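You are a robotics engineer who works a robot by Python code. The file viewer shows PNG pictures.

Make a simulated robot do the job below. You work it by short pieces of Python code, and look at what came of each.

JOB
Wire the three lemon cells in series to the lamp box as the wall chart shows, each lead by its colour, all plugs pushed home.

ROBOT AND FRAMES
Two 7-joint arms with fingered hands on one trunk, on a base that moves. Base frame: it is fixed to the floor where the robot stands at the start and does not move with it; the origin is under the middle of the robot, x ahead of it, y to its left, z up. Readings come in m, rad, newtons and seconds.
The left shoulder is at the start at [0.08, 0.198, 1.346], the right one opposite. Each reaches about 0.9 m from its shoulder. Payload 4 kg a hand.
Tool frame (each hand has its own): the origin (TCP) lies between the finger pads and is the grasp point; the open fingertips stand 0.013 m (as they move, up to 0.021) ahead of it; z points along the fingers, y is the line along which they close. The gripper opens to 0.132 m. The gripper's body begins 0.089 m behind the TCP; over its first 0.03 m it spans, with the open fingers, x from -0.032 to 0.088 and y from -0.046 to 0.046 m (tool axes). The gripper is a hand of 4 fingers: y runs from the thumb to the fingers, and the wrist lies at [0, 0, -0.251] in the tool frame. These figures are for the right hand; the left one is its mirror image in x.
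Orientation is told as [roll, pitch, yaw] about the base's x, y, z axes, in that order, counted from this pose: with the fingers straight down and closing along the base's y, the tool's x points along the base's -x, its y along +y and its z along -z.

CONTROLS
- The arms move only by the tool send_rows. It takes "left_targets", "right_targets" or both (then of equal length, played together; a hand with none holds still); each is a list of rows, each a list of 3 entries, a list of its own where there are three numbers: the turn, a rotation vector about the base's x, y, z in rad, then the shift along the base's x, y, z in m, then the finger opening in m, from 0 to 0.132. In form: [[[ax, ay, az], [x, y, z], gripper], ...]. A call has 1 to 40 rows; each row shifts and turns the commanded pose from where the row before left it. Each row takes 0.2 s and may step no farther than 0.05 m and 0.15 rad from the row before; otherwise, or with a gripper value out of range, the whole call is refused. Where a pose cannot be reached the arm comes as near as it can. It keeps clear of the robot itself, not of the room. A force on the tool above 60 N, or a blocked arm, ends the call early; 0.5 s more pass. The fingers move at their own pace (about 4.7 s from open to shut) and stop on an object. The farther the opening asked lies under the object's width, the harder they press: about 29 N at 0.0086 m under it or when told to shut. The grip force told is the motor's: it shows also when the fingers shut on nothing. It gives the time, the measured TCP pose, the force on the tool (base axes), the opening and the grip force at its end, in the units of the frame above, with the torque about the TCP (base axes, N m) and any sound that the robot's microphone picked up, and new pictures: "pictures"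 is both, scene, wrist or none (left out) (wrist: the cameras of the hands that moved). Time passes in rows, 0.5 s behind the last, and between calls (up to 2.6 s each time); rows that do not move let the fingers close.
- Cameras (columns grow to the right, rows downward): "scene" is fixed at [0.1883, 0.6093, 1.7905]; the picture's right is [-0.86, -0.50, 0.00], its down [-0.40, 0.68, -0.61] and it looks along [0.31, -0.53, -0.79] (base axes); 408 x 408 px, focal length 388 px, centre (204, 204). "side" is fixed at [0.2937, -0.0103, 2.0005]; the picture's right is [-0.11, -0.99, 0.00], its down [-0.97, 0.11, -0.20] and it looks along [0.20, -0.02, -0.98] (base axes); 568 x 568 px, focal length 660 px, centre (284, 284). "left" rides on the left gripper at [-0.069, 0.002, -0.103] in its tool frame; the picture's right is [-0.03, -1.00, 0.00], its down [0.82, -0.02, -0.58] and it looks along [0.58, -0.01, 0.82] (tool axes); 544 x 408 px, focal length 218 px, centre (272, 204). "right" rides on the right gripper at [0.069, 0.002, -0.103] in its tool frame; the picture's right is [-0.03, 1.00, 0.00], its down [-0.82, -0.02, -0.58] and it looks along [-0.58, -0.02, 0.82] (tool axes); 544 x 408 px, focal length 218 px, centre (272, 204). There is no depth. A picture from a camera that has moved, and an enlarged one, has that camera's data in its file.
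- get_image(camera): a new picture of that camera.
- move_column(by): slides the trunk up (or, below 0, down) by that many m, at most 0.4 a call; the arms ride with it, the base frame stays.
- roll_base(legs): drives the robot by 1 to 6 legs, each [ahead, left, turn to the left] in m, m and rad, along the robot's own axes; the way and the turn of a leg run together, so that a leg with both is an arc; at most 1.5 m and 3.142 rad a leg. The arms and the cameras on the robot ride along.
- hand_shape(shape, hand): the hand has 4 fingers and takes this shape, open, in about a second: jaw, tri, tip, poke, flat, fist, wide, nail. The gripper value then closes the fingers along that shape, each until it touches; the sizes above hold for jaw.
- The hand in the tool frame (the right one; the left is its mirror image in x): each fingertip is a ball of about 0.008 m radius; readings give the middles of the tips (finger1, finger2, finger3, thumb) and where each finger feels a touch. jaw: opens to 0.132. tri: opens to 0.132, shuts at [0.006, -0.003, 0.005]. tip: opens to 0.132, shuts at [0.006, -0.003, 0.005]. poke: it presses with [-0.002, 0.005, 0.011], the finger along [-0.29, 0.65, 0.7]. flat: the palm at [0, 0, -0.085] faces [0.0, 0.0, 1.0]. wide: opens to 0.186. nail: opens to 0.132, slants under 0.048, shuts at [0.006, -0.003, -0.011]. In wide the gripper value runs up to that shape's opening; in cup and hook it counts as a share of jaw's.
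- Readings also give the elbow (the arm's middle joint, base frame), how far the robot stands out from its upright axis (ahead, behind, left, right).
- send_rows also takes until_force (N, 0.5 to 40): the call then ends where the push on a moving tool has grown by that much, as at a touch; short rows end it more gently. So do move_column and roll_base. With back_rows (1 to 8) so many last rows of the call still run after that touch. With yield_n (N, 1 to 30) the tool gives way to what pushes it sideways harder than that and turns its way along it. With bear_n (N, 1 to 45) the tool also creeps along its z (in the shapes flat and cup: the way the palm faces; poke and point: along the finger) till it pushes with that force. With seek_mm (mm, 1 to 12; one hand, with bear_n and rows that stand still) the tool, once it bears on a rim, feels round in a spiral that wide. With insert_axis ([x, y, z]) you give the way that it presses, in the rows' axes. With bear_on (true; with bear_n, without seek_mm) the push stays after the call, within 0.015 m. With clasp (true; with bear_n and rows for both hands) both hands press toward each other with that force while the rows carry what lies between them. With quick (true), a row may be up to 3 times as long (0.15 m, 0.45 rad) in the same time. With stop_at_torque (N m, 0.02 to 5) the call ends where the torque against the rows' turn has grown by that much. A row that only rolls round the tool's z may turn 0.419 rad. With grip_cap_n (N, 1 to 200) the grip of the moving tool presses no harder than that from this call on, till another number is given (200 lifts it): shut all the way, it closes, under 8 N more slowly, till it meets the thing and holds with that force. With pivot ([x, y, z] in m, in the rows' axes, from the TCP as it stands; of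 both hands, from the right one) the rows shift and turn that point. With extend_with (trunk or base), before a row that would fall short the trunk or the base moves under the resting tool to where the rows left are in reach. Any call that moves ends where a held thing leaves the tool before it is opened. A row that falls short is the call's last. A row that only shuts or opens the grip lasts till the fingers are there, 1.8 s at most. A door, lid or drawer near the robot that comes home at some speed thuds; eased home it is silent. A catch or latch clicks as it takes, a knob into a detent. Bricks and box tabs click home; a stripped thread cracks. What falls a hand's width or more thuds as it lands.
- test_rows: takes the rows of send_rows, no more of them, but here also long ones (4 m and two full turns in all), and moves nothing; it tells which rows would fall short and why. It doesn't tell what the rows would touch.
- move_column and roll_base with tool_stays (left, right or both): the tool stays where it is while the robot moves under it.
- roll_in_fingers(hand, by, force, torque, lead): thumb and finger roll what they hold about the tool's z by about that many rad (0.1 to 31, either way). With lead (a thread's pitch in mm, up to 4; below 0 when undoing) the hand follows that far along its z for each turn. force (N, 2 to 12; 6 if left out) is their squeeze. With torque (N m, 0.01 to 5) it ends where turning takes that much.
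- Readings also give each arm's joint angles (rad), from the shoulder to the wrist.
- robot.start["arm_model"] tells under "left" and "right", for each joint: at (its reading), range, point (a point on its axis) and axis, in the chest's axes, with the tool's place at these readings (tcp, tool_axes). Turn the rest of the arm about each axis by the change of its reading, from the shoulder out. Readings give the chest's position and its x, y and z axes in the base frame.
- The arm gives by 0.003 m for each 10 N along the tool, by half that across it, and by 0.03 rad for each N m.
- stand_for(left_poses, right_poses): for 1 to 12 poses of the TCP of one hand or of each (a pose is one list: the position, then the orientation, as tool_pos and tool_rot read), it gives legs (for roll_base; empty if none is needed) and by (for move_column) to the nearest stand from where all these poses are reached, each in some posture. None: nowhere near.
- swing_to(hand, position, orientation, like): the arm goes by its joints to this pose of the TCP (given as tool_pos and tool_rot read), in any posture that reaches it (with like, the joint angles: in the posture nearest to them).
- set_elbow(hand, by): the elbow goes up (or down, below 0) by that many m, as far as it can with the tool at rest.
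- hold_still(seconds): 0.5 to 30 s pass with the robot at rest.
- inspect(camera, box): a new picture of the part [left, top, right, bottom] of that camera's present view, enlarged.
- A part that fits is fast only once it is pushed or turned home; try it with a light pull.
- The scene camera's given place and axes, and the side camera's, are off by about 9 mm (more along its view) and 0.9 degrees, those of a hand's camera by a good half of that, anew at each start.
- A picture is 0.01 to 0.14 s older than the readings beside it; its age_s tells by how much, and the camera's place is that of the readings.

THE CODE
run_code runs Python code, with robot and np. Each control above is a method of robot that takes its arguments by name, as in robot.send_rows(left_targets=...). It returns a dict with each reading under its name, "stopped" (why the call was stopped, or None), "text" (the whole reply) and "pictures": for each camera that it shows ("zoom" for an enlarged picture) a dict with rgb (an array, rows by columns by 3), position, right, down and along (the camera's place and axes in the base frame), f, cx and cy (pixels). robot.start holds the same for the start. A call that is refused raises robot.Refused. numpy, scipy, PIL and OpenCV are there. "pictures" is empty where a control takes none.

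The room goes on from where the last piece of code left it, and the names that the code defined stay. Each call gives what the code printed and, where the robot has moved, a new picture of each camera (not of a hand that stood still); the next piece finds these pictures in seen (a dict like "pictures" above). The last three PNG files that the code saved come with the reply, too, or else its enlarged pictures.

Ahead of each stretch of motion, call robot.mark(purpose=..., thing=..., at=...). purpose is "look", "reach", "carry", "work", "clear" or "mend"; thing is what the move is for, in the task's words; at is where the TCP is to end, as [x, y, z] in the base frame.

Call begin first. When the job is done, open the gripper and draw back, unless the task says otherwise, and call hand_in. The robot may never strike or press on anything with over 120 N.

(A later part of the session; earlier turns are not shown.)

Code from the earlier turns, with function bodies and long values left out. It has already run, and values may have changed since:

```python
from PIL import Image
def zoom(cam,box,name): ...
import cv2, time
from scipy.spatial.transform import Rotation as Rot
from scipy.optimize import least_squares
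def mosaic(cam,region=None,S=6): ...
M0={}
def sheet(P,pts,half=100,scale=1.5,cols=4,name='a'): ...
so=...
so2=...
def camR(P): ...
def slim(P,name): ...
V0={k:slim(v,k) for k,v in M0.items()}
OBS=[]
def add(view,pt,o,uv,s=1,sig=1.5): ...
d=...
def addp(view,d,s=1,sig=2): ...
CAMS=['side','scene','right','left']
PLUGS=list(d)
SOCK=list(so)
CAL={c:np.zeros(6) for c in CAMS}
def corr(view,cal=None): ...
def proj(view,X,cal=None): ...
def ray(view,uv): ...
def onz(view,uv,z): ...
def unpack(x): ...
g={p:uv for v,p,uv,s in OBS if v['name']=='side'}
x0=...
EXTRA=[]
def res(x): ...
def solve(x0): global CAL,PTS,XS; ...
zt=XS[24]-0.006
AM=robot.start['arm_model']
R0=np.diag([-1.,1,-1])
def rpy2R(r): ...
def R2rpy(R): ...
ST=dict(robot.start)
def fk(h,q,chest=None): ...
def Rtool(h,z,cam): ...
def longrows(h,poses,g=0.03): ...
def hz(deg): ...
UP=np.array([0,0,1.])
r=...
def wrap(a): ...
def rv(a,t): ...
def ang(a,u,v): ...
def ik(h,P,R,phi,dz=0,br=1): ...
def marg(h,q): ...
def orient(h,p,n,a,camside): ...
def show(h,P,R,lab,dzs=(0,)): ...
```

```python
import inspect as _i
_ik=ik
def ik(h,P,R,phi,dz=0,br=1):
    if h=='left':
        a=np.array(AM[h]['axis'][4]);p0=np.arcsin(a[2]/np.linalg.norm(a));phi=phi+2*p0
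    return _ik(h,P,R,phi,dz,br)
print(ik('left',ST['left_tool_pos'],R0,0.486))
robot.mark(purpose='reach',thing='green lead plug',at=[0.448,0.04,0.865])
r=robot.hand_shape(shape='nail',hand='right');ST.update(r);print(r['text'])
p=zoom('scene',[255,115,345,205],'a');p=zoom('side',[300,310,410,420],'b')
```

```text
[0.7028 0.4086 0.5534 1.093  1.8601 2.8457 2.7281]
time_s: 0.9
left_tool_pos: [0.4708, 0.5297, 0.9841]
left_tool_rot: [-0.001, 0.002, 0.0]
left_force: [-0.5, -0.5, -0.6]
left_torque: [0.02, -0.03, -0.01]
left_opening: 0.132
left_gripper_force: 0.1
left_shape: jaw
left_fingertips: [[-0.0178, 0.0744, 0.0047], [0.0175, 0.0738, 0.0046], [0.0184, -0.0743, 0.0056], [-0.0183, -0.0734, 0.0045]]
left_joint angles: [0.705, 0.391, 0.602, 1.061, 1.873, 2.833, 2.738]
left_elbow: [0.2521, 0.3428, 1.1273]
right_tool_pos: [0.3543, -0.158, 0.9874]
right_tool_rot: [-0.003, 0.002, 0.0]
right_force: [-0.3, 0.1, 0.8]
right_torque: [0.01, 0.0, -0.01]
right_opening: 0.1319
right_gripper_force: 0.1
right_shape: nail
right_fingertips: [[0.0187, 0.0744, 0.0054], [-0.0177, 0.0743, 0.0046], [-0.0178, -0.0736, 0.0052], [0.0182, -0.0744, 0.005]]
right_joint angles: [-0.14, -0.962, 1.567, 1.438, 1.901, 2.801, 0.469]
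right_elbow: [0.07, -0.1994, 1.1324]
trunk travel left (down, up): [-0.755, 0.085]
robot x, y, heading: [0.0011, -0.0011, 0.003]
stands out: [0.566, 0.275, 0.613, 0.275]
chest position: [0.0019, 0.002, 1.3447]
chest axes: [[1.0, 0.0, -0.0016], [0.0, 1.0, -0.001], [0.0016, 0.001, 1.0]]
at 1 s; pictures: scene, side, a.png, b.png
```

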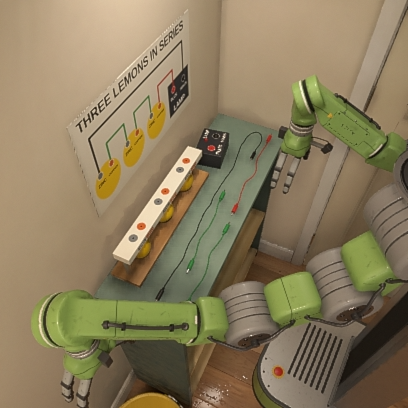

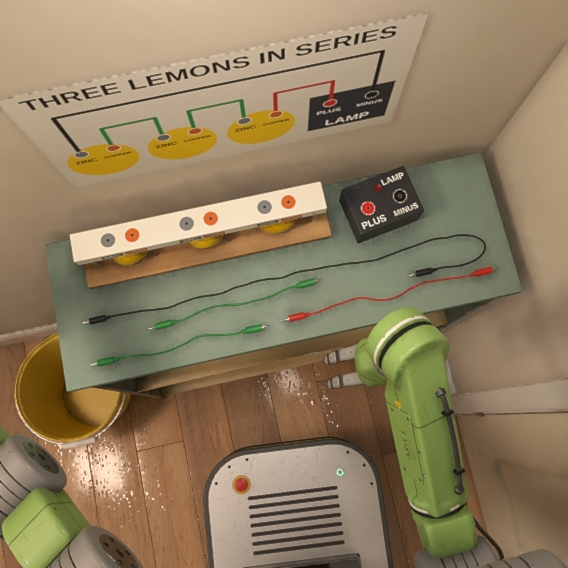

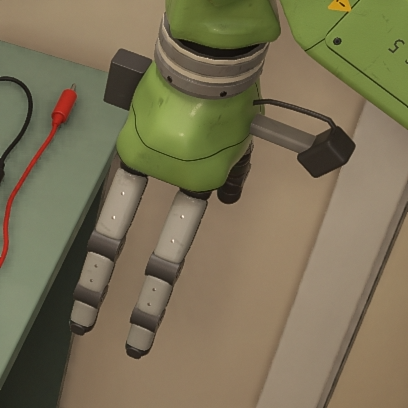

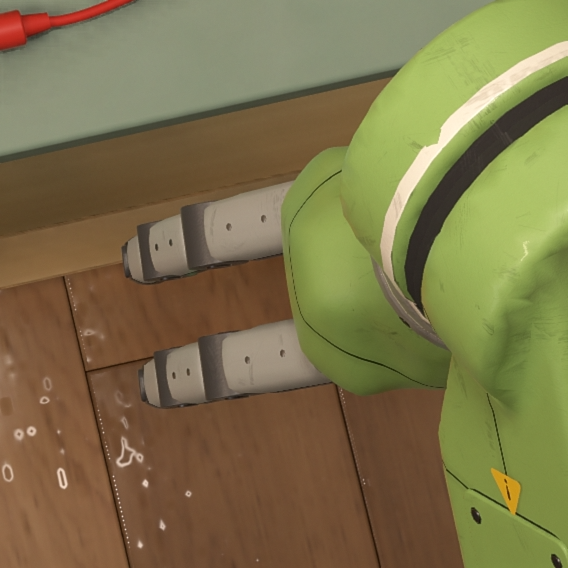

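```python
for uv in [(645,630),(728,657),(757,664)]: print('floor line',onz(V0['scene'],np.array(uv)/2.5*6,0))
def vline(obs):
    A=[];b=[]
    for v,uv in obs:
        p,dv=ray(v,uv);n=np.array([-dv[1],dv[0]]);n/=np.linalg.norm(n);A.append(n);b.append(n@p[:2])
    return np.linalg.lstsq(np.array(A),np.array(b),rcond=None)[0]
print('corner',vline([(V0['side'],6*np.array((516,125))),(V0['side'],6*np.array((484,155))),(V0['scene'],2.4*np.array((553,10))),(V0['scene'],2.4*np.array((547,280)))]))
def tri(obs):
    A=np.zeros((3,3));b=np.zeros(3);L=[]
    for v,uv in obs:
        p,dv=ray(v,uv);N=np.eye(3)-np.outer(dv,dv);A+=N;b+=N@p;L.append((N,p))
    X=np.linalg.solve(A,b);return X,[round(float(np.linalg.norm(N@(X-p))),4) for N,p in L]
print('chart TR',tri([(V0['side'],6*np.array((428,13))),(V0['scene'],2.4*np.array((470,24)))]))
print('chart BL',tri([(V0['side'],6*np.array((75,187))),(V0['scene'],2.4*np.array((248,541)))]))
print('board',tri([(V0['side'],6*np.array((88,286))),(V0['scene'],2.4*np.array((348,712)))]),tri([(V0['side'],6*np.array((331,236))),(V0['scene'],2.4*np.array((522,430)))]))
Image.fromarray(cv2.resize(M0['side']['rgb'][840:2460,240:3240],None,fx=0.5,fy=0.5,interpolation=cv2.INTER_AREA)).save('a.png')
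p=zoom('right',[0,0,300,250],'b')
```

```text
floor line [ 0.4721 -0.4528  0.    ]
floor line [ 0.2938 -0.4836  0.    ]
floor line [ 0.2353 -0.4995  0.    ]
corner [ 0.7574 -0.4638]
chart TR (array([ 0.7267, -0.2197,  1.3168]), [0.0002, 0.0002])
chart BL (array([0.6727, 0.2764, 1.0422]), [0.0007, 0.0007])
board (array([0.5548, 0.3141, 0.869 ]), [0.0008, 0.0008]) (array([ 0.5966, -0.1186,  0.8728]), [0.0012, 0.0012])
at 1 s; pictures: a.png, b.png
```

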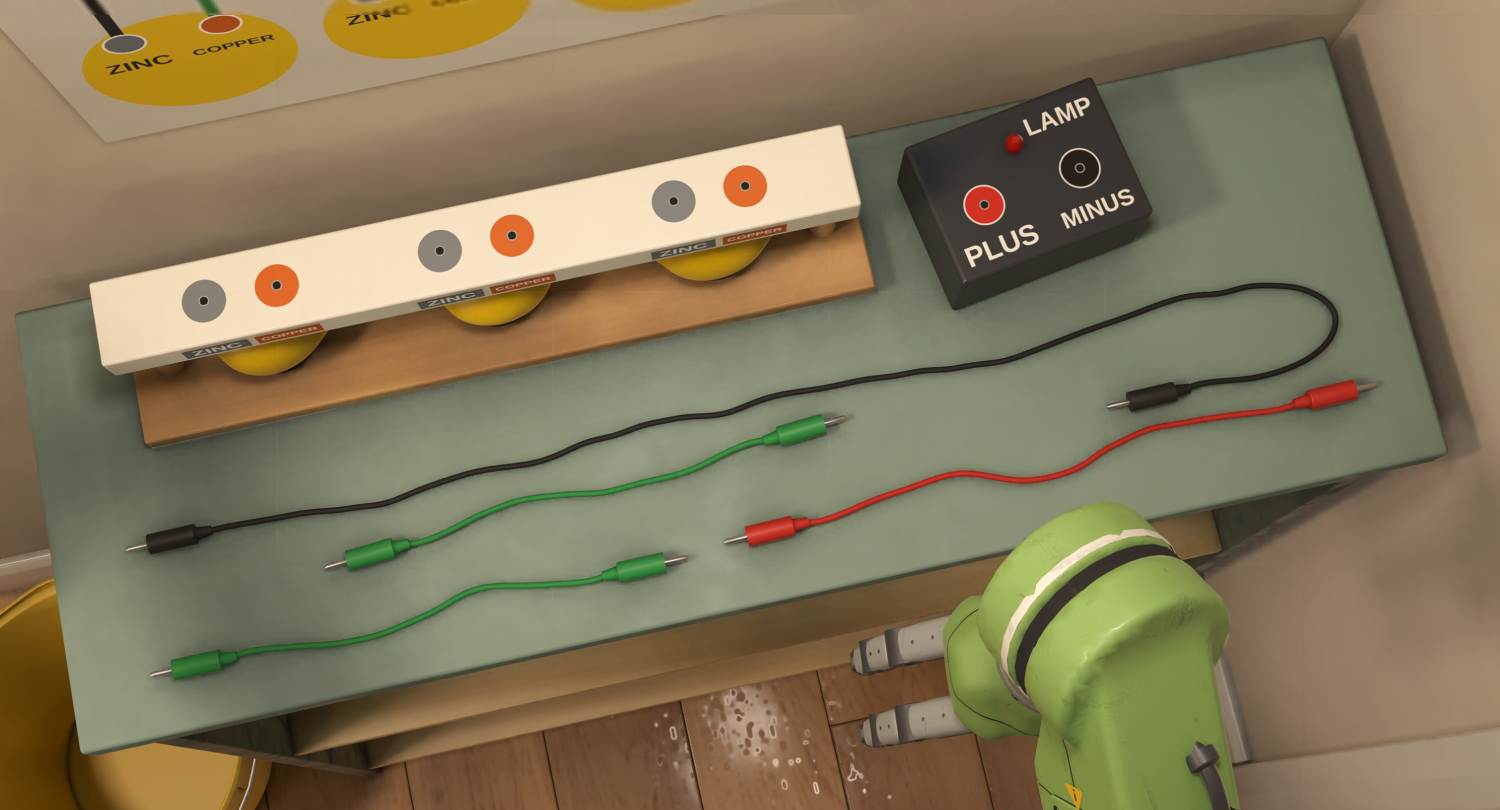

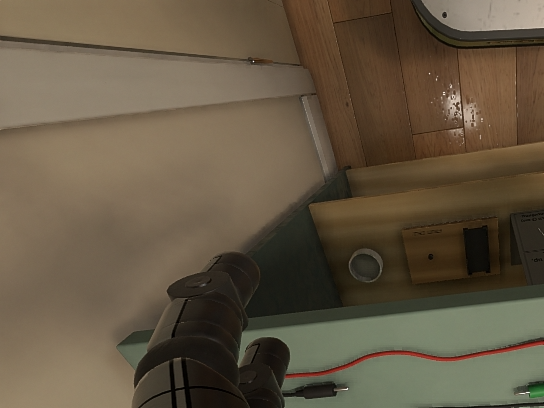

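```python
from scipy.spatial.transform import Slerp
from scipy.ndimage import gaussian_filter1d
HANDS=('left','right')
def meas(h): return np.array(ST[h+'_tool_pos']),rpy2R(ST[h+'_tool_rot'])
CMD={h:[np.array(ST[h+'_tool_pos']),R0.copy(),0.132] for h in HANDS}
def brief(r,hs=HANDS):
    print('t',r.get('time_s'),'stopped:',r['stopped'],'trunk',r.get('trunk travel left (down, up)'))
    for h in hs:
        print(' ',h,'pos',r[h+'_tool_pos'],'rot',r[h+'_tool_rot'],'F',r[h+'_force'],'T',r[h+'_torque'],'open',r[h+'_opening'],'gF',r[h+'_gripper_force'])
        print('    q',r[h+'_joint angles'],'tips',np.array(r[h+'_fingertips']).tolist())
        P,R=meas(h);print('    meas-cmd',P-CMD[h][0],Rot.from_matrix(R@CMD[h][1].T).as_rotvec())
    known=set(robot.start.keys())
    for l in r['text'].split('\n'):
        if l.split(':')[0] not in known: print('  >>',l)
def dense(h,wps,v,w,sm):
    P,R,g=CMD[h];Ps=[P];Rs=[R];gs=[g];T=[0]
    for wp in wps:
        P2=np.array(wp[0],float);R2=wp[1] if wp[1] is not None else Rs[-1];g2=wp[2] if len(wp)>2 and wp[2] is not None else gs[-1]
        vv=wp[3] if len(wp)>3 else v
        T.append(T[-1]+max(np.linalg.norm(P2-Ps[-1])/vv,Rot.from_matrix(R2@Rs[-1].T).magnitude()/w,abs(g2-gs[-1])/0.0056,0.05));Ps.append(P2);Rs.append(R2);gs.append(g2)
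    t=np.linspace(0,T[-1],400)
    X=np.stack([np.interp(t,T,np.array(Ps)[:,i]) for i in range(3)]+[np.interp(t,T,gs)],1)
    Q=Slerp(T,Rot.from_matrix(np.array(Rs)))(t).as_quat()
    for i in range(1,400):
        if Q[i]@Q[i-1]<0: Q[i]*=-1
    A=np.hstack([X,Q])
    if len(wps)>1:
        B=np.vstack([2*A[0]-A[:0:-1],A,2*A[-1]-A[-2::-1]]);A=gaussian_filter1d(B,min(sm/T[-1]*400,90),axis=0)[399:799]
    return A,T[-1]
def plan(v=0.03,w=0.125,sm=0.9,n=None,ease=2,**hw):
    D={h:dense(h,wps,v,w,sm) for h,wps in hw.items()}
    N=n or int(np.ceil(max(T for A,T in D.values())))+ease
    sp=np.minimum(1,np.minimum(np.arange(1,N+1),np.arange(N,0,-1))/(ease+1));s=np.cumsum(sp)/sp.sum()
    out={}
    for h,(A,T) in D.items():
        B=np.stack([np.interp(s,np.linspace(0,1,400),A[:,i]) for i in range(8)],1)
        out[h]=[(b[:3],Rot.from_quat(b[4:]).as_matrix(),float(np.clip(round(b[3],5),0,0.132))) for b in B]
    return out
def torows(h,poses,start=None):
    P,R=(start or CMD[h])[:2];rows=[]
    for P2,R2,g in poses:
        rows.append([Rot.from_matrix(R2@R.T).as_rotvec().tolist(),(P2-P).tolist(),g]);P,R=P2,R2
    return rows
def test(pl):
    N=len(next(iter(pl.values())));k=int(np.ceil(N/40))
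    r=robot.test_rows(**{h+'_targets':torows(h,p[::-1][::k][::-1]) for h,p in pl.items()});print(N,'rows:',r['text']);return r
def run(pl,quiet=False,**kw):
    N=len(next(iter(pl.values())))
    for i in range(0,N,40):
        r=robot.send_rows(**{h+'_targets':torows(h,p[i:i+40]) for h,p in pl.items()},**kw);ST.update(r)
        for h,p in pl.items(): CMD[h]=list(p[i:i+40][-1])
        if r['stopped']: break
    if not quiet or r['stopped']: brief(r,list(pl))
    if r['stopped'] or 'bear_n' in kw or 'yield_n' in kw:
        for h in pl: CMD[h][0]=meas(h)[0]
    return r
robot.mark(purpose='reach',thing='green lead, right plug',at=[0.448,0.04,0.865])
pl_=plan(right=[([0.425,-0.005,0.97],R0,0.026)],ease=1)
r=run(pl_)
p=zoom('scene',[215,150,305,240],'a')
```

```text
t 6.1 stopped: None trunk [-0.755, 0.085]
  right pos [0.4244, -0.0059, 0.969] rot [-0.003, 0.002, 0.0] F [0.4, -0.5, -1.4] T [0.02, -0.01, -0.02] open 0.0251 gF 0.2
    q [-0.51, -0.386, 1.388, 0.986, 2.049, 2.634, 0.99] tips [[0.0184, 0.0213, -0.0103], [-0.0178, 0.021, -0.0107], [-0.0187, -0.0203, -0.0108], [0.0177, -0.0206, -0.0111]]
    meas-cmd [-0.0006 -0.0009 -0.001 ] [-0.003  0.002  0.   ]
  >> right joints allow a turn about the tool's z of: [2.094, -4.189]
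at 6 s; pictures: scene, right, side, a.png
```

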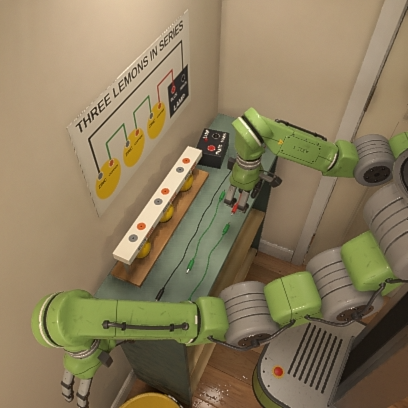

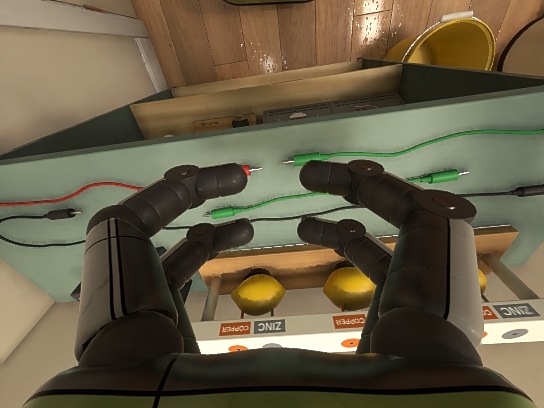

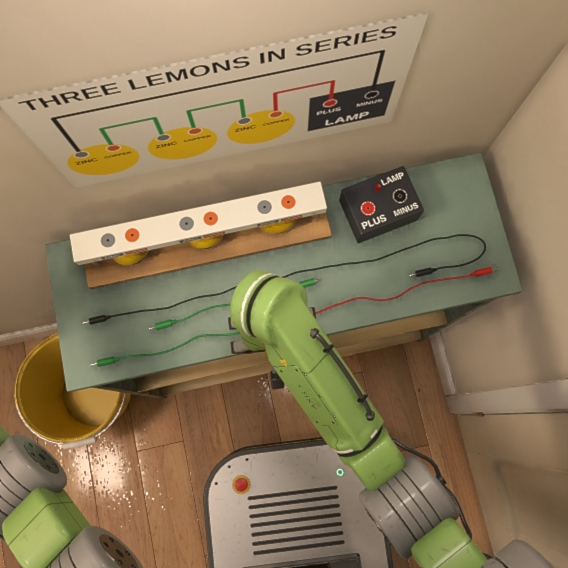

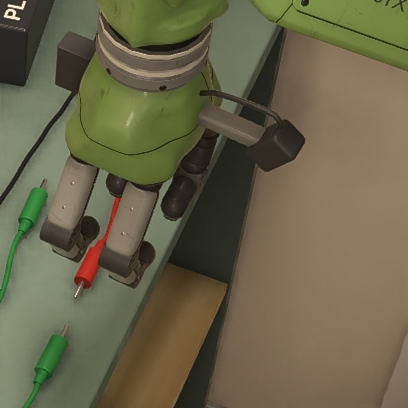

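```python
M1=mosaic('right',[30,140,544,360])
Image.fromarray(M1['rgb'][140*6:270*6,170*6:390*6]).save('a.png')
sheet(M1,{'G2R':(305*6,160*6),'G1L':(445*6,177*6),'G1R':(223*6,213*6),'KR':(60*6,215*6),'KL':(522*6,191*6),'Z1':(515*6,334*6)},half=175,scale=1,cols=3,name='b')
p=zoom('scene',[215,175,275,235],'c')
```

```text
at 6 s; pictures: a.png, b.png, c.png
```

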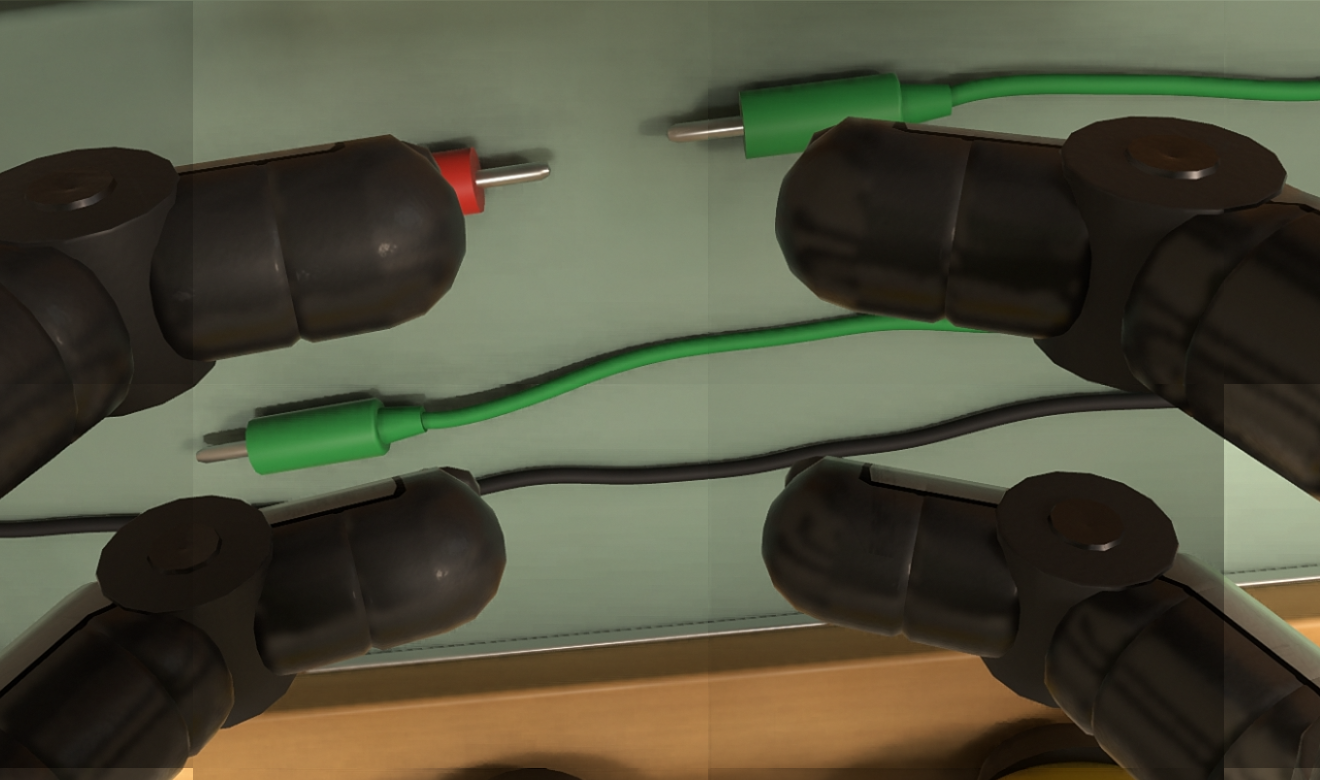

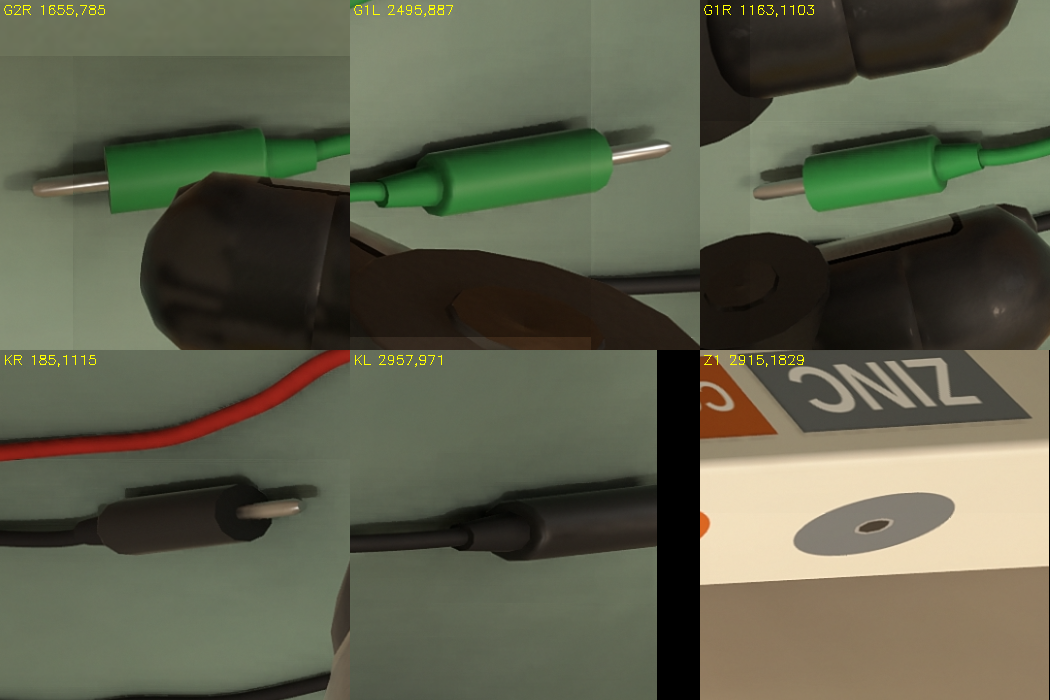

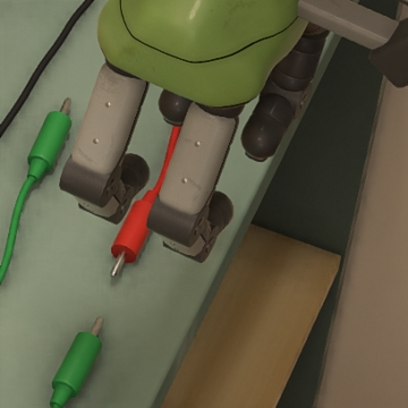

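```python
V1=slim(M1,'right')
addp(V1,{'G2R':((1655,785),(32,188),(108,180),(316,155)),'G1L':((2495,887),(321,148),None,(28,194)),'G1R':((1163,1103),(54,192),None,(281,156)),'KR':((185,1115),(302,157),(243,163),None)},1,2.5)
add(V1,'RL_t',(1020,840),(550,172),1,2);add(V1,'RL_f',(1020,840),(477,180),1,2);add(V1,'Z1',(2915,1829),(174,176),1,1.5)
def solve2(verbose=True):
    global CAL,PTS,XS
    views=[]
    for v,p,uv,s in OBS:
        if v['name'] in HANDS and not any(v is w for w in views): views.append(v)
    n0=len(XS);idx={id(v):i for i,v in enumerate(views)}
    groups={}
    for v,p,uv,s in OBS: groups.setdefault(id(v),[v,[],[],[]]);g=groups[id(v)];g[1].append(p);g[2].append(uv);g[3].append(s)
    def rs(x):
        cal,pts=unpack(x[:n0]);r=[]
        for k,(v,ps,uvs,ss) in groups.items():
            c=cal
            if k in idx: c={v['name']:cal[v['name']]+x[n0+6*idx[k]:n0+6*idx[k]+6]}
            r+=list(((proj(v,np.array([pts[p] for p in ps]),c)-np.array(uvs))/np.array(ss)[:,None]).ravel())
        for c in CAMS: r+=list(cal[c]/((1 if c in('side','scene') else 0.55)*np.array([.005,.005,.008,.009,.009,.009])))
        r+=list(x[n0:]/np.tile([.0005]*3+[.002]*3,len(views)))
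        for fn in EXTRA: r+=list(fn(x,cal,pts))
        return np.array(r)
    s=least_squares(rs,np.r_[XS,np.zeros(6*len(views))],x_scale=0.01);XS=s.x[:n0];CAL,PTS=unpack(XS)
    sd=np.sqrt(np.diag(np.linalg.inv(s.jac.T@s.jac)))
    print('cost',s.cost,len(s.fun),'z',XS[24:29],sd[24:29])
    for i,c in enumerate(CAMS): print(c,CAL[c],sd[6*i:6*i+6])
    if verbose:
        for i,k in enumerate(PLUGS): print(k,PTS[k+'_f'],round(np.degrees(s.x[31+3*i]),1),sd[29+3*i:31+3*i])
        for i,k in enumerate(SOCK): print(k,PTS[k],sd[53+2*i:55+2*i])
solve2()
P,R=meas('right');tips=np.array(ST['right_fingertips'])@R.T+P
im=M1['rgb'].copy()
for t_ in tips:
    uv=proj(V1,t_);dpt=(t_-corr(V1)[0])@corr(V1)[1][:,2];cv2.circle(im,tuple(int(a) for a in uv),int(V1['f']*0.008/dpt),(255,255,0),1)
Image.fromarray(im[140*6:270*6,200*6:350*6]).save('a.png')
def pdir(k):
    p=PTS[k+'_t']-PTS[k+'_f'];return p/np.linalg.norm(p)
SX={'right':1,'left':-1}
def pinch(h): return np.array([-0.018*SX[h],0,-0.0108])
def grasp(h,k,a=0,s=0.018,up=0):
    p=pdir(k);R=orient(h,p,-UP,a,-1);G=PTS[k+'_f']-s*p+UP*(0.002+up);return G-R@pinch(h),R
def level(h,sock,yaw,a=0,s=0.018,up=0):
    R=orient(h,-UP,hz(yaw),a,-1);G=(PTS[sock] if isinstance(sock,str) else np.array(sock))+UP*(s+up)-0.002*hz(yaw);return G-R@pinch(h),R
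def swingtwist(Ra,Rb,t,t2=None):
    ax=np.cross(Ra[:,2],Rb[:,2]);an=np.arctan2(np.linalg.norm(ax),Ra[:,2]@Rb[:,2])
    tw=ang(Rb[:,2],rv(ax,an)@Ra[:,0],Rb[:,0]);return rv(ax,an*t)@Ra@rv([0,0,1],tw*(t if t2 is None else t2))
RAILD=(PTS['Z1']-PTS['C3']);RAILD/=np.linalg.norm(RAILD)
W={}
for h,k,s_,yaw in(('left','G2L',PTS['C1'],14),('right','G2R',PTS['C1']-0.165*RAILD,14)):
    g=grasp(h,k);l=level(h,s_,yaw,up=0.04);W[h]=[(g[0]+0.035*UP,g[1],0.024),g,(g[0]+0.04*UP,g[1])]
    for t_ in(0.25,0.5,0.75,1): W[h].append(((g[0]+0.04*UP)*(1-t_)+l[0]*t_,swingtwist(g[1],l[1],t_)))
    show(h,*g,'pick',(0,-0.1));show(h,*l,'ins',(0,-0.1))
r=test({h:[(w[0],w[1],0.024) for w in W[h]] for h in W})
```

```text
cost 23.314283336427945 212 z [0.8556 0.9667 0.9088 0.0136 0.0376] [0.0028 0.0028 0.0029 0.0002 0.0002]
side [-0.0022  0.0015  0.0011 -0.0046 -0.0048  0.0054] [0.0033 0.0037 0.0041 0.0035 0.0027 0.0029]
scene [-0.0002  0.0052 -0.0096 -0.0004 -0.0013 -0.0105] [0.0032 0.0028 0.004  0.0022 0.0031 0.0032]
right [ 0.0013 -0.0004 -0.0058 -0.0007 -0.0025  0.0041] [0.0022 0.0022 0.0025 0.0035 0.0024 0.0027]
left [ 0.0038 -0.003  -0.0013 -0.0001  0.0015 -0.0045] [0.0022 0.0023 0.0028 0.0044 0.0043 0.0044]
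KL [0.4958 0.3178 0.8556] 96.7 [0.0024 0.0021]
G1L [0.4726 0.2033 0.8556] 99.9 [0.0023 0.002 ]
G2L [0.4212 0.3082 0.8556] 96.0 [0.0024 0.002 ]
G2R [0.4503 0.0192 0.8556] -83.9 [0.0024 0.0021]
G1R [ 0.5212 -0.0829  0.8556] -80.6 [0.0025 0.0023]
RL [ 0.4598 -0.0294  0.8556] 96.5 [0.0024 0.0022]
KR [ 0.5135 -0.263   0.8556] 96.5 [0.0027 0.0028]
RR [ 0.5053 -0.3967  0.8556] -83.4 [0.0029 0.0033]
Z1 [0.6055 0.2489 0.9667] [0.0023 0.002 ]
C1 [0.6095 0.2091 0.9667] [0.0023 0.002 ]
Z2 [0.6186 0.1197 0.9667] [0.0024 0.0021]
C2 [0.6226 0.08   0.9667] [0.0024 0.0021]
Z3 [ 0.6316 -0.0094  0.9667] [0.0024 0.0022]
C3 [ 0.6356 -0.0491  0.9667] [0.0025 0.0023]
P [ 0.6274 -0.1866  0.9088] [0.0027 0.0026]
M [ 0.6429 -0.2444  0.9088] [0.0028 0.0028]
pick dz 0 phi 0 [ 0.21 -0.67  1.54  0.7   2.53  1.91  2.42] OK
pick dz 0 phi 15 [ 0.21 -0.35  0.8   1.38  2.29  2.32  2.18] OK
ins dz 0 phi 0 [-0.16 -0.7   1.11  1.16  1.45  0.47 -0.12] OK
ins dz -0.1 phi 15 [-0.16 -0.79  1.29  1.33  1.97  0.55 -0.74] OK
ins dz -0.1 phi 30 [-0.16 -0.25  0.36  1.98  2.24  0.75 -1.17] OK
pick dz 0 phi 0 [-0.6  -0.16  1.24  0.49  2.53  1.91  3.02] --
pick dz 0 phi 15 [-0.6   0.14  0.39  1.3   2.29  2.32  2.79] OK
pick dz -0.1 phi 15 [-0.6  -0.18  1.38  0.63  2.29  2.32  2.79] OK
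ins dz 0 phi -15 [-0.53 -0.57  1.64  0.23  0.74  0.45  0.64] --
ins dz 0 phi 0 [-0.53 -0.44  1.06  0.95  1.49  0.33 -0.08] OK
ins dz -0.1 phi 15 [-0.53 -0.51  1.24  1.11  2.17  0.45 -0.87] OK
ins dz -0.1 phi 30 [-0.53  0.05  0.14  1.9   2.43  0.69 -1.29] OK
7 rows: left hand would fall short: row 5, 6, 7 (row 5: joint 7 at its end (1 is at the shoulder); short by 0.04 m and 0.384 rad; another posture of the arm reaches the last pose; with extend_with the robot looks for a place from which the rows are in reach)
right hand would fall short: row 4, 5, 6, 7 (row 4: joint 7 at its end (1 is at the shoulder); short by 0.015 m and 0.14 rad; another posture of the arm reaches the last pose; with extend_with the robot looks for a place from which the rows are in reach)
left fingertips at the last pose, as now bent (base frame): [[0.604, 0.283, 1.064], [0.604, 0.283, 1.028], [0.64, 0.139, 1.028], [0.64, 0.139, 1.064]]
right fingertips at the last pose, as now bent (base frame): [[0.629, 0.024, 1.061], [0.629, 0.024, 1.025], [0.618, 0.065, 1.025], [0.617, 0.065, 1.061]]
at 6 s; pictures: scene, side, a.png
```

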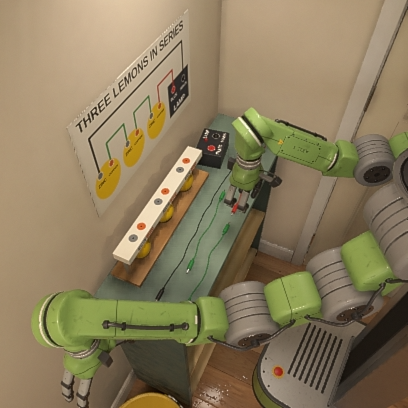

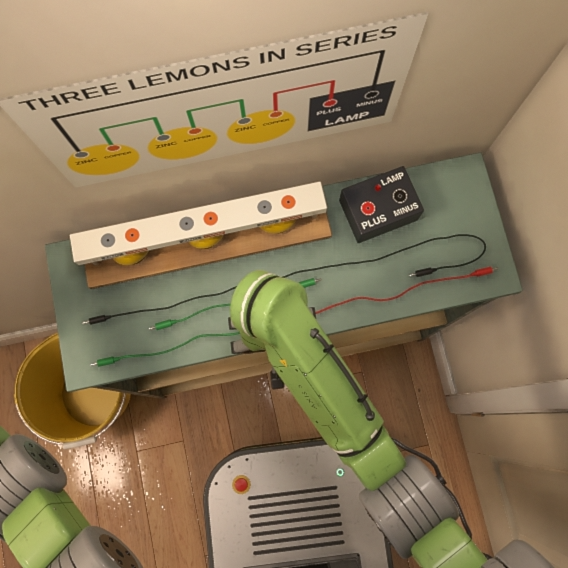

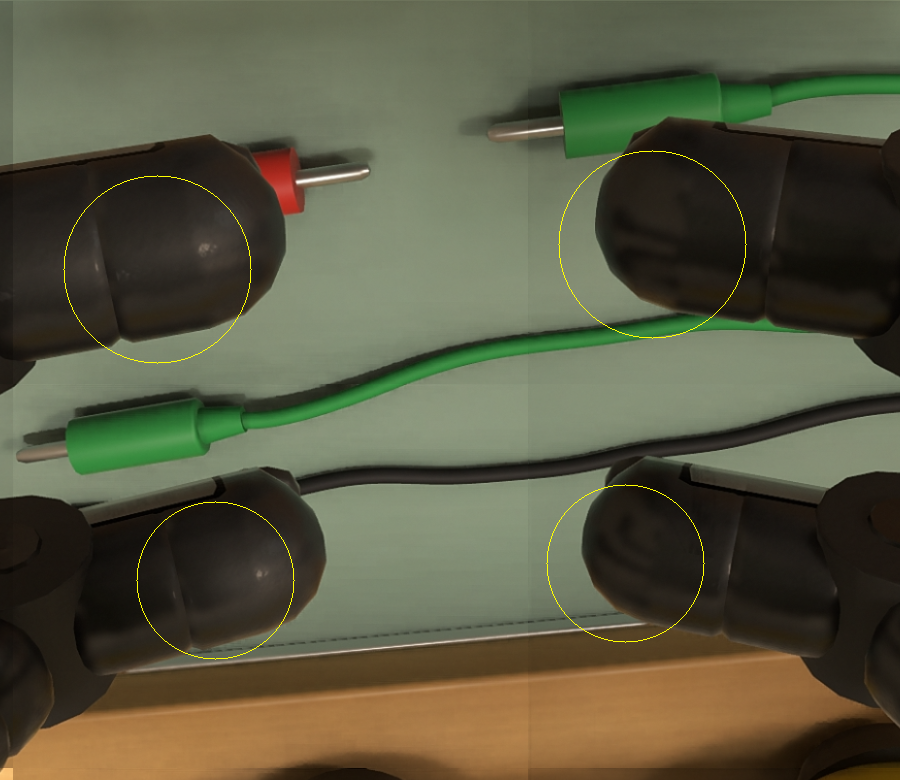

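```python
SIL=[]
def addsil(view,h,o,d):
    P,R=meas(h);T=np.array(ST[h+'_fingertips'])
    Ts=np.sign(T)*np.abs(T).mean(0);Ts[:,0]=np.sign(T[:,0])*0.018;Ts[:,2]=T[:,2].mean()
    tips=Ts@R.T+P;uv=proj(view,tips)
    for pts in d:
        pts=np.array(pts)+o+0.5;i=np.argmin(np.linalg.norm(uv-pts.mean(0),axis=1));SIL.append((view,tips[i],pts))
addsil(V1,'right',np.array((1200,840)),[[(285,228),(283,255),(272,287),(250,310),(215,327)],[(596,225),(600,250),(610,270),(640,296),(680,311)],[(326,555),(322,530),(317,595),(297,620),(262,638)],[(582,545),(587,570),(600,592),(620,611),(650,622)]])
def silres(x,cal,pts):
    r=[]
    for v,c,uv in SIL:
        p,R=corr(v,cal);D=np.c_[(uv[:,0]-v['cx'])/v['f'],(uv[:,1]-v['cy'])/v['f'],np.ones(len(uv))]@R.T;D/=np.linalg.norm(D,axis=1)[:,None]
        r+=list((np.linalg.norm(np.cross(D,c-p),axis=1)-0.008)/0.0005)
    return r
EXTRA[:]=[silres];solve2();print(np.round(silres(None,CAL,PTS),1))
h='right'
g=grasp(h,'RL');l=level(h,'P',-12,up=0.03)
w=[(g[0]+0.035*UP,g[1]),g,(g[0]+0.04*UP,g[1])]
for t_ in(0.25,0.5,0.75,1): w.append(((g[0]+0.04*UP)*(1-t_)+l[0]*t_,Slerp([0,1],Rot.from_matrix([g[1],l[1]]))(t_).as_matrix()))
w.append(level(h,'P',-12));w.append((l[0]-0.05*l[1][:,2],l[1]))
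l2=level(h,[0.56,-0.25,0.95],15);w.append(l2)
g2=grasp(h,'RR');w+=[(g2[0]+0.04*UP,g2[1]),g2,(g2[0]+0.06*UP,g2[1]),level(h,'C3',35,up=0.04),level(h,'C3',35)]
show(h,*g,'pick');show(h,*level(h,'P',-12),'insP',(0,-0.1))
r=test({h:[(a,b,0.024) for a,b in w]})
```

```text
cost 28.586027156992692 232 z [0.8544 0.9659 0.9078 0.0137 0.0377] [0.0013 0.0012 0.0013 0.0002 0.0002]
side [ 0.0003  0.     -0.0001 -0.0025 -0.0041  0.006 ] [0.0031 0.0036 0.0034 0.0033 0.0026 0.0027]
scene [-0.0014  0.0032 -0.0083  0.0007 -0.0016 -0.0094] [0.0031 0.0024 0.0037 0.0021 0.0028 0.0031]
right [-0.0023  0.0019 -0.0033 -0.0014 -0.0035  0.0051] [0.0003 0.0005 0.001  0.0034 0.0023 0.0025]
left [ 0.0054 -0.0054 -0.0032  0.002   0.0027 -0.0059] [0.0021 0.0019 0.0022 0.0043 0.0042 0.0042]
KL [0.4997 0.315  0.8544] 96.8 [0.0014 0.0014]
G1L [0.4764 0.2002 0.8544] 99.9 [0.0012 0.001 ]
G2L [0.425  0.3053 0.8544] 96.0 [0.0014 0.0014]
G2R [0.454  0.0156 0.8544] -84.0 [0.001  0.0006]
G1R [ 0.525  -0.0868  0.8544] -80.6 [0.0012 0.0007]
RL [ 0.4635 -0.0331  0.8544] 96.5 [0.001  0.0006]
KR [ 0.5172 -0.2675  0.8544] 96.5 [0.0013 0.0011]
RR [ 0.5089 -0.4015  0.8544] -83.4 [0.0015 0.0015]
Z1 [0.6095 0.2459 0.9659] [0.0014 0.0013]
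C1 [0.6135 0.206  0.9659] [0.0014 0.0012]
Z2 [0.6226 0.1164 0.9659] [0.0013 0.001 ]
C2 [0.6265 0.0766 0.9659] [0.0013 0.001 ]
Z3 [ 0.6356 -0.0131  0.9659] [0.0013 0.0009]
C3 [ 0.6396 -0.0529  0.9659] [0.0013 0.0009]
P [ 0.6314 -0.1908  0.9078] [0.0014 0.001 ]
M [ 0.6469 -0.2489  0.9078] [0.0016 0.0011]
[-0.7 -0.7 -0.2 -0.2 -0.   0.3  0.4  0.2 -0.5 -0.6  0.5  0.3  0.8  0.8  0.8  0.1  0.  -0.2 -0.2 -0.6]
pick dz 0 phi 0 [-0.32 -0.37  1.39  0.55  2.53  1.91 -0.41] OK
pick dz 0 phi 15 [-0.32 -0.08  0.61  1.3   2.29  2.32 -0.65] OK
insP dz 0 phi -30 [-0.18 -0.52  1.44  0.13  0.49  0.74  0.8 ] OK
insP dz 0 phi -15 [-0.18 -0.44  0.88  0.87  0.87  0.54  0.48] OK
insP dz -0.1 phi 0 [-0.18 -0.63  1.12  1.07  1.46  0.45 -0.11] OK
15 rows: every row is in reach
right fingertips at the last pose, as now bent (base frame): [[0.649, -0.071, 1.02], [0.649, -0.071, 0.984], [0.625, -0.036, 0.984], [0.625, -0.037, 1.02]]
at 6 s; pictures: scene, side
```

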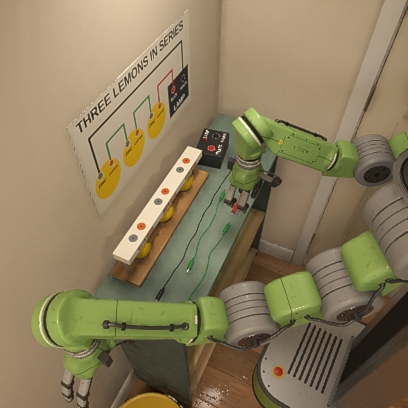

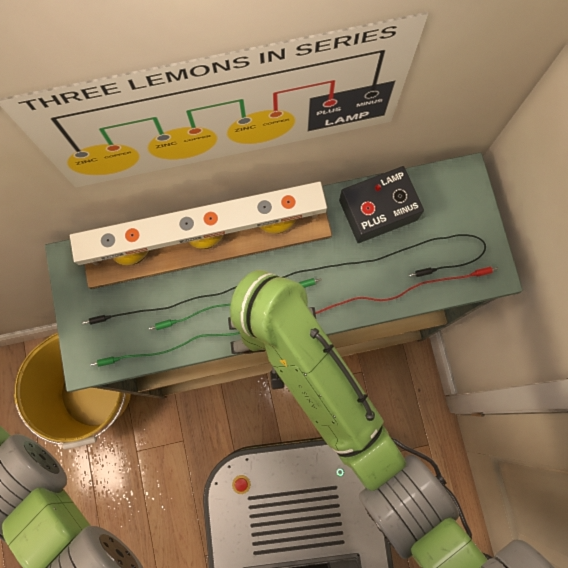

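```python
h='right';g=grasp(h,'RL')
robot.mark(purpose='reach',thing='red lead, left plug',at=g[0].tolist())
r=run(plan(right=[(g[0]+0.02*UP,g[1],0.023)]))
M2=mosaic('right',[0,120,400,360]);V2=slim(M2,'right')
def overlay(M,V,box,name,h=None,scale=1,extra={}):
    im=M['rgb'].copy()
    for k,X in {**PTS,**extra}.items():
        if (X-V['pos'])@V['R'][:,2]>0.02:
            uv=proj(V,X)
            if np.abs(uv).max()<1e4: cv2.drawMarker(im,tuple(int(a) for a in uv),(0,255,255) if k in PTS else (255,0,255),cv2.MARKER_CROSS,12,1)
    if h:
        P,R=meas(h)
        for t_ in np.array(ST[h+'_fingertips'])@R.T+P:
            uv=proj(V,t_);dpt=(t_-corr(V)[0])@corr(V)[1][:,2];cv2.circle(im,tuple(int(a) for a in uv),int(V['f']*0.008/dpt),(255,255,0),1)
    im=im[box[1]:box[3],box[0]:box[2]]
    if scale!=1: im=cv2.resize(im,None,fx=scale,fy=scale,interpolation=cv2.INTER_AREA if scale<1 else cv2.INTER_CUBIC)
    Image.fromarray(im).save(name+'.png')
overlay(M2,V2,[1200,900,2100,1800],'a','right')
```

```text
t 9.6 stopped: None trunk [-0.755, 0.085]
  right pos [0.4657, -0.07, 0.8665] rot [0.001, -0.003, 1.687] F [0.4, -0.4, -0.4] T [0.0, 0.04, 0.02] open 0.0242 gF 0.1
    q [-0.314, -0.358, 1.272, 0.775, 2.44, 2.08, -0.508] tips [[0.0176, 0.0199, -0.0119], [-0.0185, 0.0204, -0.0104], [-0.0187, -0.0198, -0.0106], [0.0182, -0.02, -0.0103]]
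    meas-cmd [-0.0019 -0.0011  0.0009] [0.0029 0.0013 0.002 ]
  >> right joints allow a turn about the tool's z of: [3.665, -2.618]
at 10 s; pictures: scene, right, side, a.png
```

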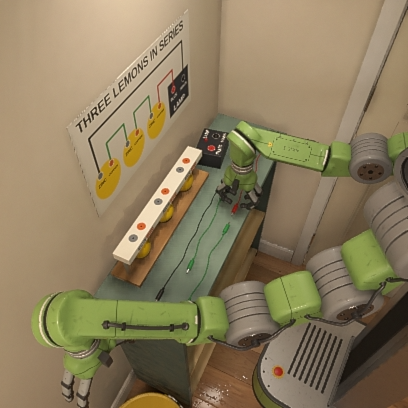

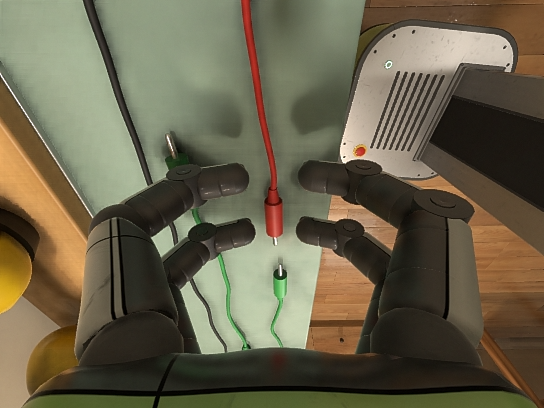

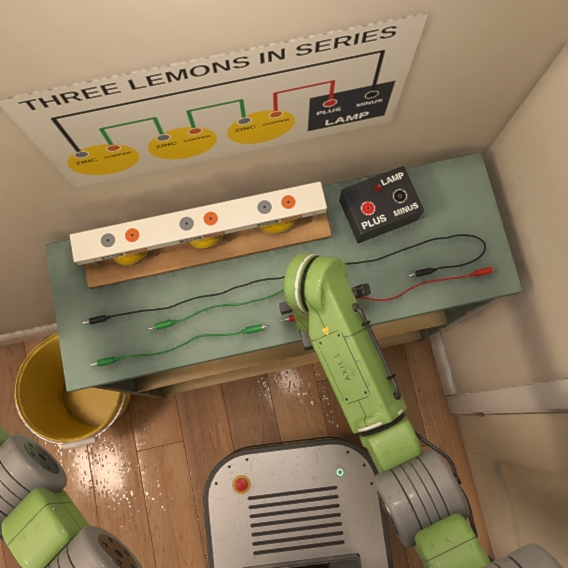

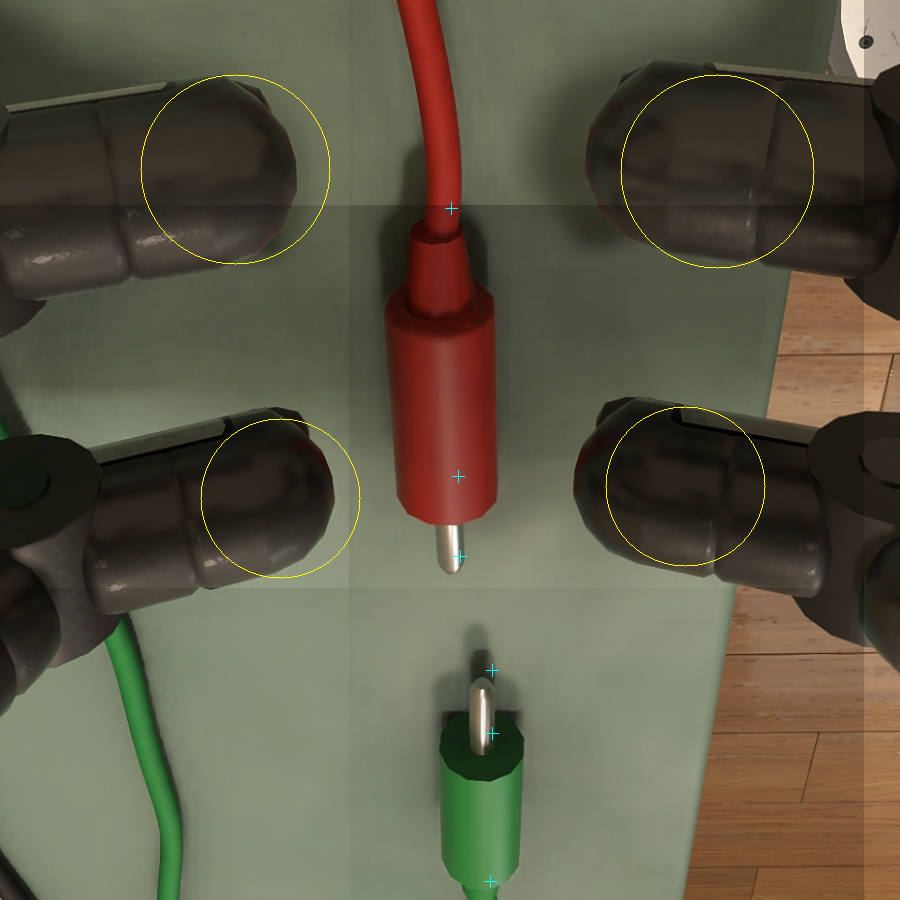

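```python
P,R=meas('right')
print('V2',R.T@(V2['pos']-P),R.T@V2['R'])
print('seen',R.T@(seen['right']['position']-P))
r=robot.get_image(camera='right');print(r['text']);print(R.T@(r['pictures']['right']['position']-P))
for V,P_,r_ in((V0['right'],[0.3543,-0.1578,0.987],[-0.001,0,0]),(V1,[0.4244,-0.0059,0.969],[-0.003,0.002,0]),(V0['left'],[0.4706,0.5292,0.9843],[0.001,0,0])):
    R_=rpy2R(r_);print(R_.T@(V['pos']-P_),R_.T@V['R'])
for c in('side','scene'): print(seen[c]['position'],seen[c]['along'])
```

```text
V2 [ 0.0699  0.0003 -0.103 ] [[-0.0258 -0.816  -0.5775]
 [ 0.9997 -0.0214 -0.0145]
 [-0.0005 -0.5776  0.8163]]
seen [ 0.0699  0.0003 -0.103 ]
taken
[ 0.0699  0.0003 -0.103 ]
[ 0.0681  0.0023 -0.1026] [[-0.0258 -0.8163 -0.5771]
 [ 0.9997 -0.0221 -0.0135]
 [-0.0017 -0.5772  0.8166]]
[ 0.0696  0.003  -0.1027] [[-0.0259 -0.8158 -0.5778]
 [ 0.9997 -0.0213 -0.0147]
 [-0.0003 -0.578   0.8161]]
[-0.0694  0.0029 -0.1044] [[-0.0252  0.8163  0.5771]
 [-0.9997 -0.0194 -0.0163]
 [-0.0022 -0.5773  0.8165]]
[ 0.2937 -0.0103  2.0005] [ 0.2012 -0.0225 -0.9793]
[0.1883 0.6093 1.7905] [ 0.3085 -0.5304 -0.7897]
at 10 s; pictures: none, as the robot has not moved
```

```python
def orth(A): U,_,Vt=np.linalg.svd(A);return U@Vt
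RN={'right':orth(np.array([[-0.0258,-0.816,-0.5775],[0.9997,-0.0214,-0.0145],[-0.0005,-0.5776,0.8163]]))}
RN['left']=np.diag([-1.,1,1])@RN['right']@np.diag([-1.,1,1])
TN={'right':np.array([0.0692,0.002,-0.103]),'left':np.array([-0.0692,0.002,-0.103])}
def toolv(V):
    h=V['name'];R=V['R']@RN[h].T;return V['pos']-R@TN[h],R
def addsil(view,o,d,y,z=-0.0108):
    P,R=toolv(view);tips=np.array([[a*0.018,b*y,z] for a in(1,-1) for b in(1,-1)])@R.T+P;uv=proj(view,tips)
    for pts in d:
        pts=np.array(pts)+o+0.5;i=np.argmin(np.linalg.norm(uv-pts.mean(0),axis=1));SIL.append((view,tips[i],pts))
SIL.clear()
addsil(V1,np.array((1200,840)),[[(285,228),(283,255),(272,287),(250,310),(215,327)],[(596,225),(600,250),(610,270),(640,296),(680,311)],[(326,555),(322,530),(317,595),(297,620),(262,638)],[(582,545),(587,570),(600,592),(620,611),(650,622)]],0.0208)
add(V2,'RL_t',(1200,900),(450,572),1,2.5);add(V2,'RL_e',(1200,900),(439,229),1,3);add(V2,'G2R_t',(1200,900),(482,681),1,2.5);add(V2,'G2R_f',(1200,900),(482,746),1,2)
solve2();print(np.round(silres(None,CAL,PTS),1))
def overlay(M,V,box,name,h=None,scale=1,extra={}):
    im=M['rgb'].copy()
    for k,X in {**PTS,**extra}.items():
        if (X-V['pos'])@V['R'][:,2]>0.02:
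            uv=proj(V,X)
            if np.abs(uv).max()<1e4: cv2.drawMarker(im,tuple(int(a) for a in uv),(0,255,255) if k in PTS else (255,0,255),cv2.MARKER_CROSS,12,1)
    if h:
        P,R=toolv(V)
        for t_ in np.array(ST[h+'_fingertips'])@R.T+P:
            uv=proj(V,t_);dpt=(t_-corr(V)[0])@corr(V)[1][:,2];cv2.circle(im,tuple(int(a) for a in uv),int(V['f']*0.008/dpt),(255,255,0),1)
    im=im[box[1]:box[3],box[0]:box[2]]
    if scale!=1: im=cv2.resize(im,None,fx=scale,fy=scale,interpolation=cv2.INTER_AREA if scale<1 else cv2.INTER_CUBIC)
    Image.fromarray(im).save(name+'.png')
overlay(M2,V2,[900,700,2100,1900],'a','right')
P,R=toolv(V2);print('tool from cam - cmd',P-CMD['right'][0]);print([R.T@(PTS['RL_'+n]-P) for n in 'tfe'])
```

```text
cost 28.946179464591147 246 z [0.8548 0.9664 0.9083 0.0137 0.0376] [0.0009 0.001  0.0011 0.0002 0.0002]
side [-0.0006  0.0006  0.001  -0.0023 -0.0044  0.0059] [0.003  0.0036 0.0031 0.0032 0.0026 0.0027]
scene [-0.0008  0.0037 -0.0081  0.0006 -0.0024 -0.0089] [0.0031 0.0024 0.0034 0.0021 0.0027 0.0031]
right [-0.0014  0.0013 -0.0033 -0.0026 -0.0028  0.0052] [0.0003 0.0004 0.0008 0.0031 0.0022 0.0025]
left [ 0.005  -0.0052 -0.0031  0.0018  0.0024 -0.0058] [0.002  0.0017 0.0021 0.0042 0.0042 0.0042]
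KL [0.4995 0.3158 0.8548] 96.8 [0.0011 0.0013]
G1L [0.4762 0.2011 0.8548] 99.9 [0.0009 0.001 ]
G2L [0.4248 0.3061 0.8548] 96.0 [0.0011 0.0012]
G2R [0.4538 0.0168 0.8548] -83.9 [0.0006 0.0006]
G1R [ 0.5248 -0.0855  0.8548] -80.6 [0.0007 0.0006]
RL [ 0.4633 -0.0319  0.8548] 96.6 [0.0005 0.0005]
KR [ 0.517  -0.2659  0.8548] 96.5 [0.0009 0.0008]
RR [ 0.5087 -0.3997  0.8548] -83.4 [0.0012 0.0012]
Z1 [0.609  0.2467 0.9664] [0.001  0.0012]
C1 [0.613  0.2069 0.9664] [0.001  0.0011]
Z2 [0.6221 0.1174 0.9664] [0.0009 0.001 ]
C2 [0.6261 0.0777 0.9664] [0.0008 0.0009]
Z3 [ 0.6351 -0.0119  0.9664] [0.0008 0.0008]
C3 [ 0.6391 -0.0516  0.9664] [0.0008 0.0008]
P [ 0.631  -0.1893  0.9083] [0.0009 0.0008]
M [ 0.6465 -0.2473  0.9083] [0.0011 0.0009]
[-0.6 -0.6 -0.2 -0.2 -0.   0.2  0.3  0.2 -0.5 -0.7  0.5  0.4  0.9  0.9  0.8  0.  -0.  -0.2 -0.2 -0.5]
tool from cam - cmd [-0.0002 -0.0017  0.0009]
[array([-0.0526, -0.0004,  0.0119]), array([-0.0389, -0.0004,  0.0118]), array([-0.0013, -0.0004,  0.0117])]
at 10 s; pictures: a.png
```

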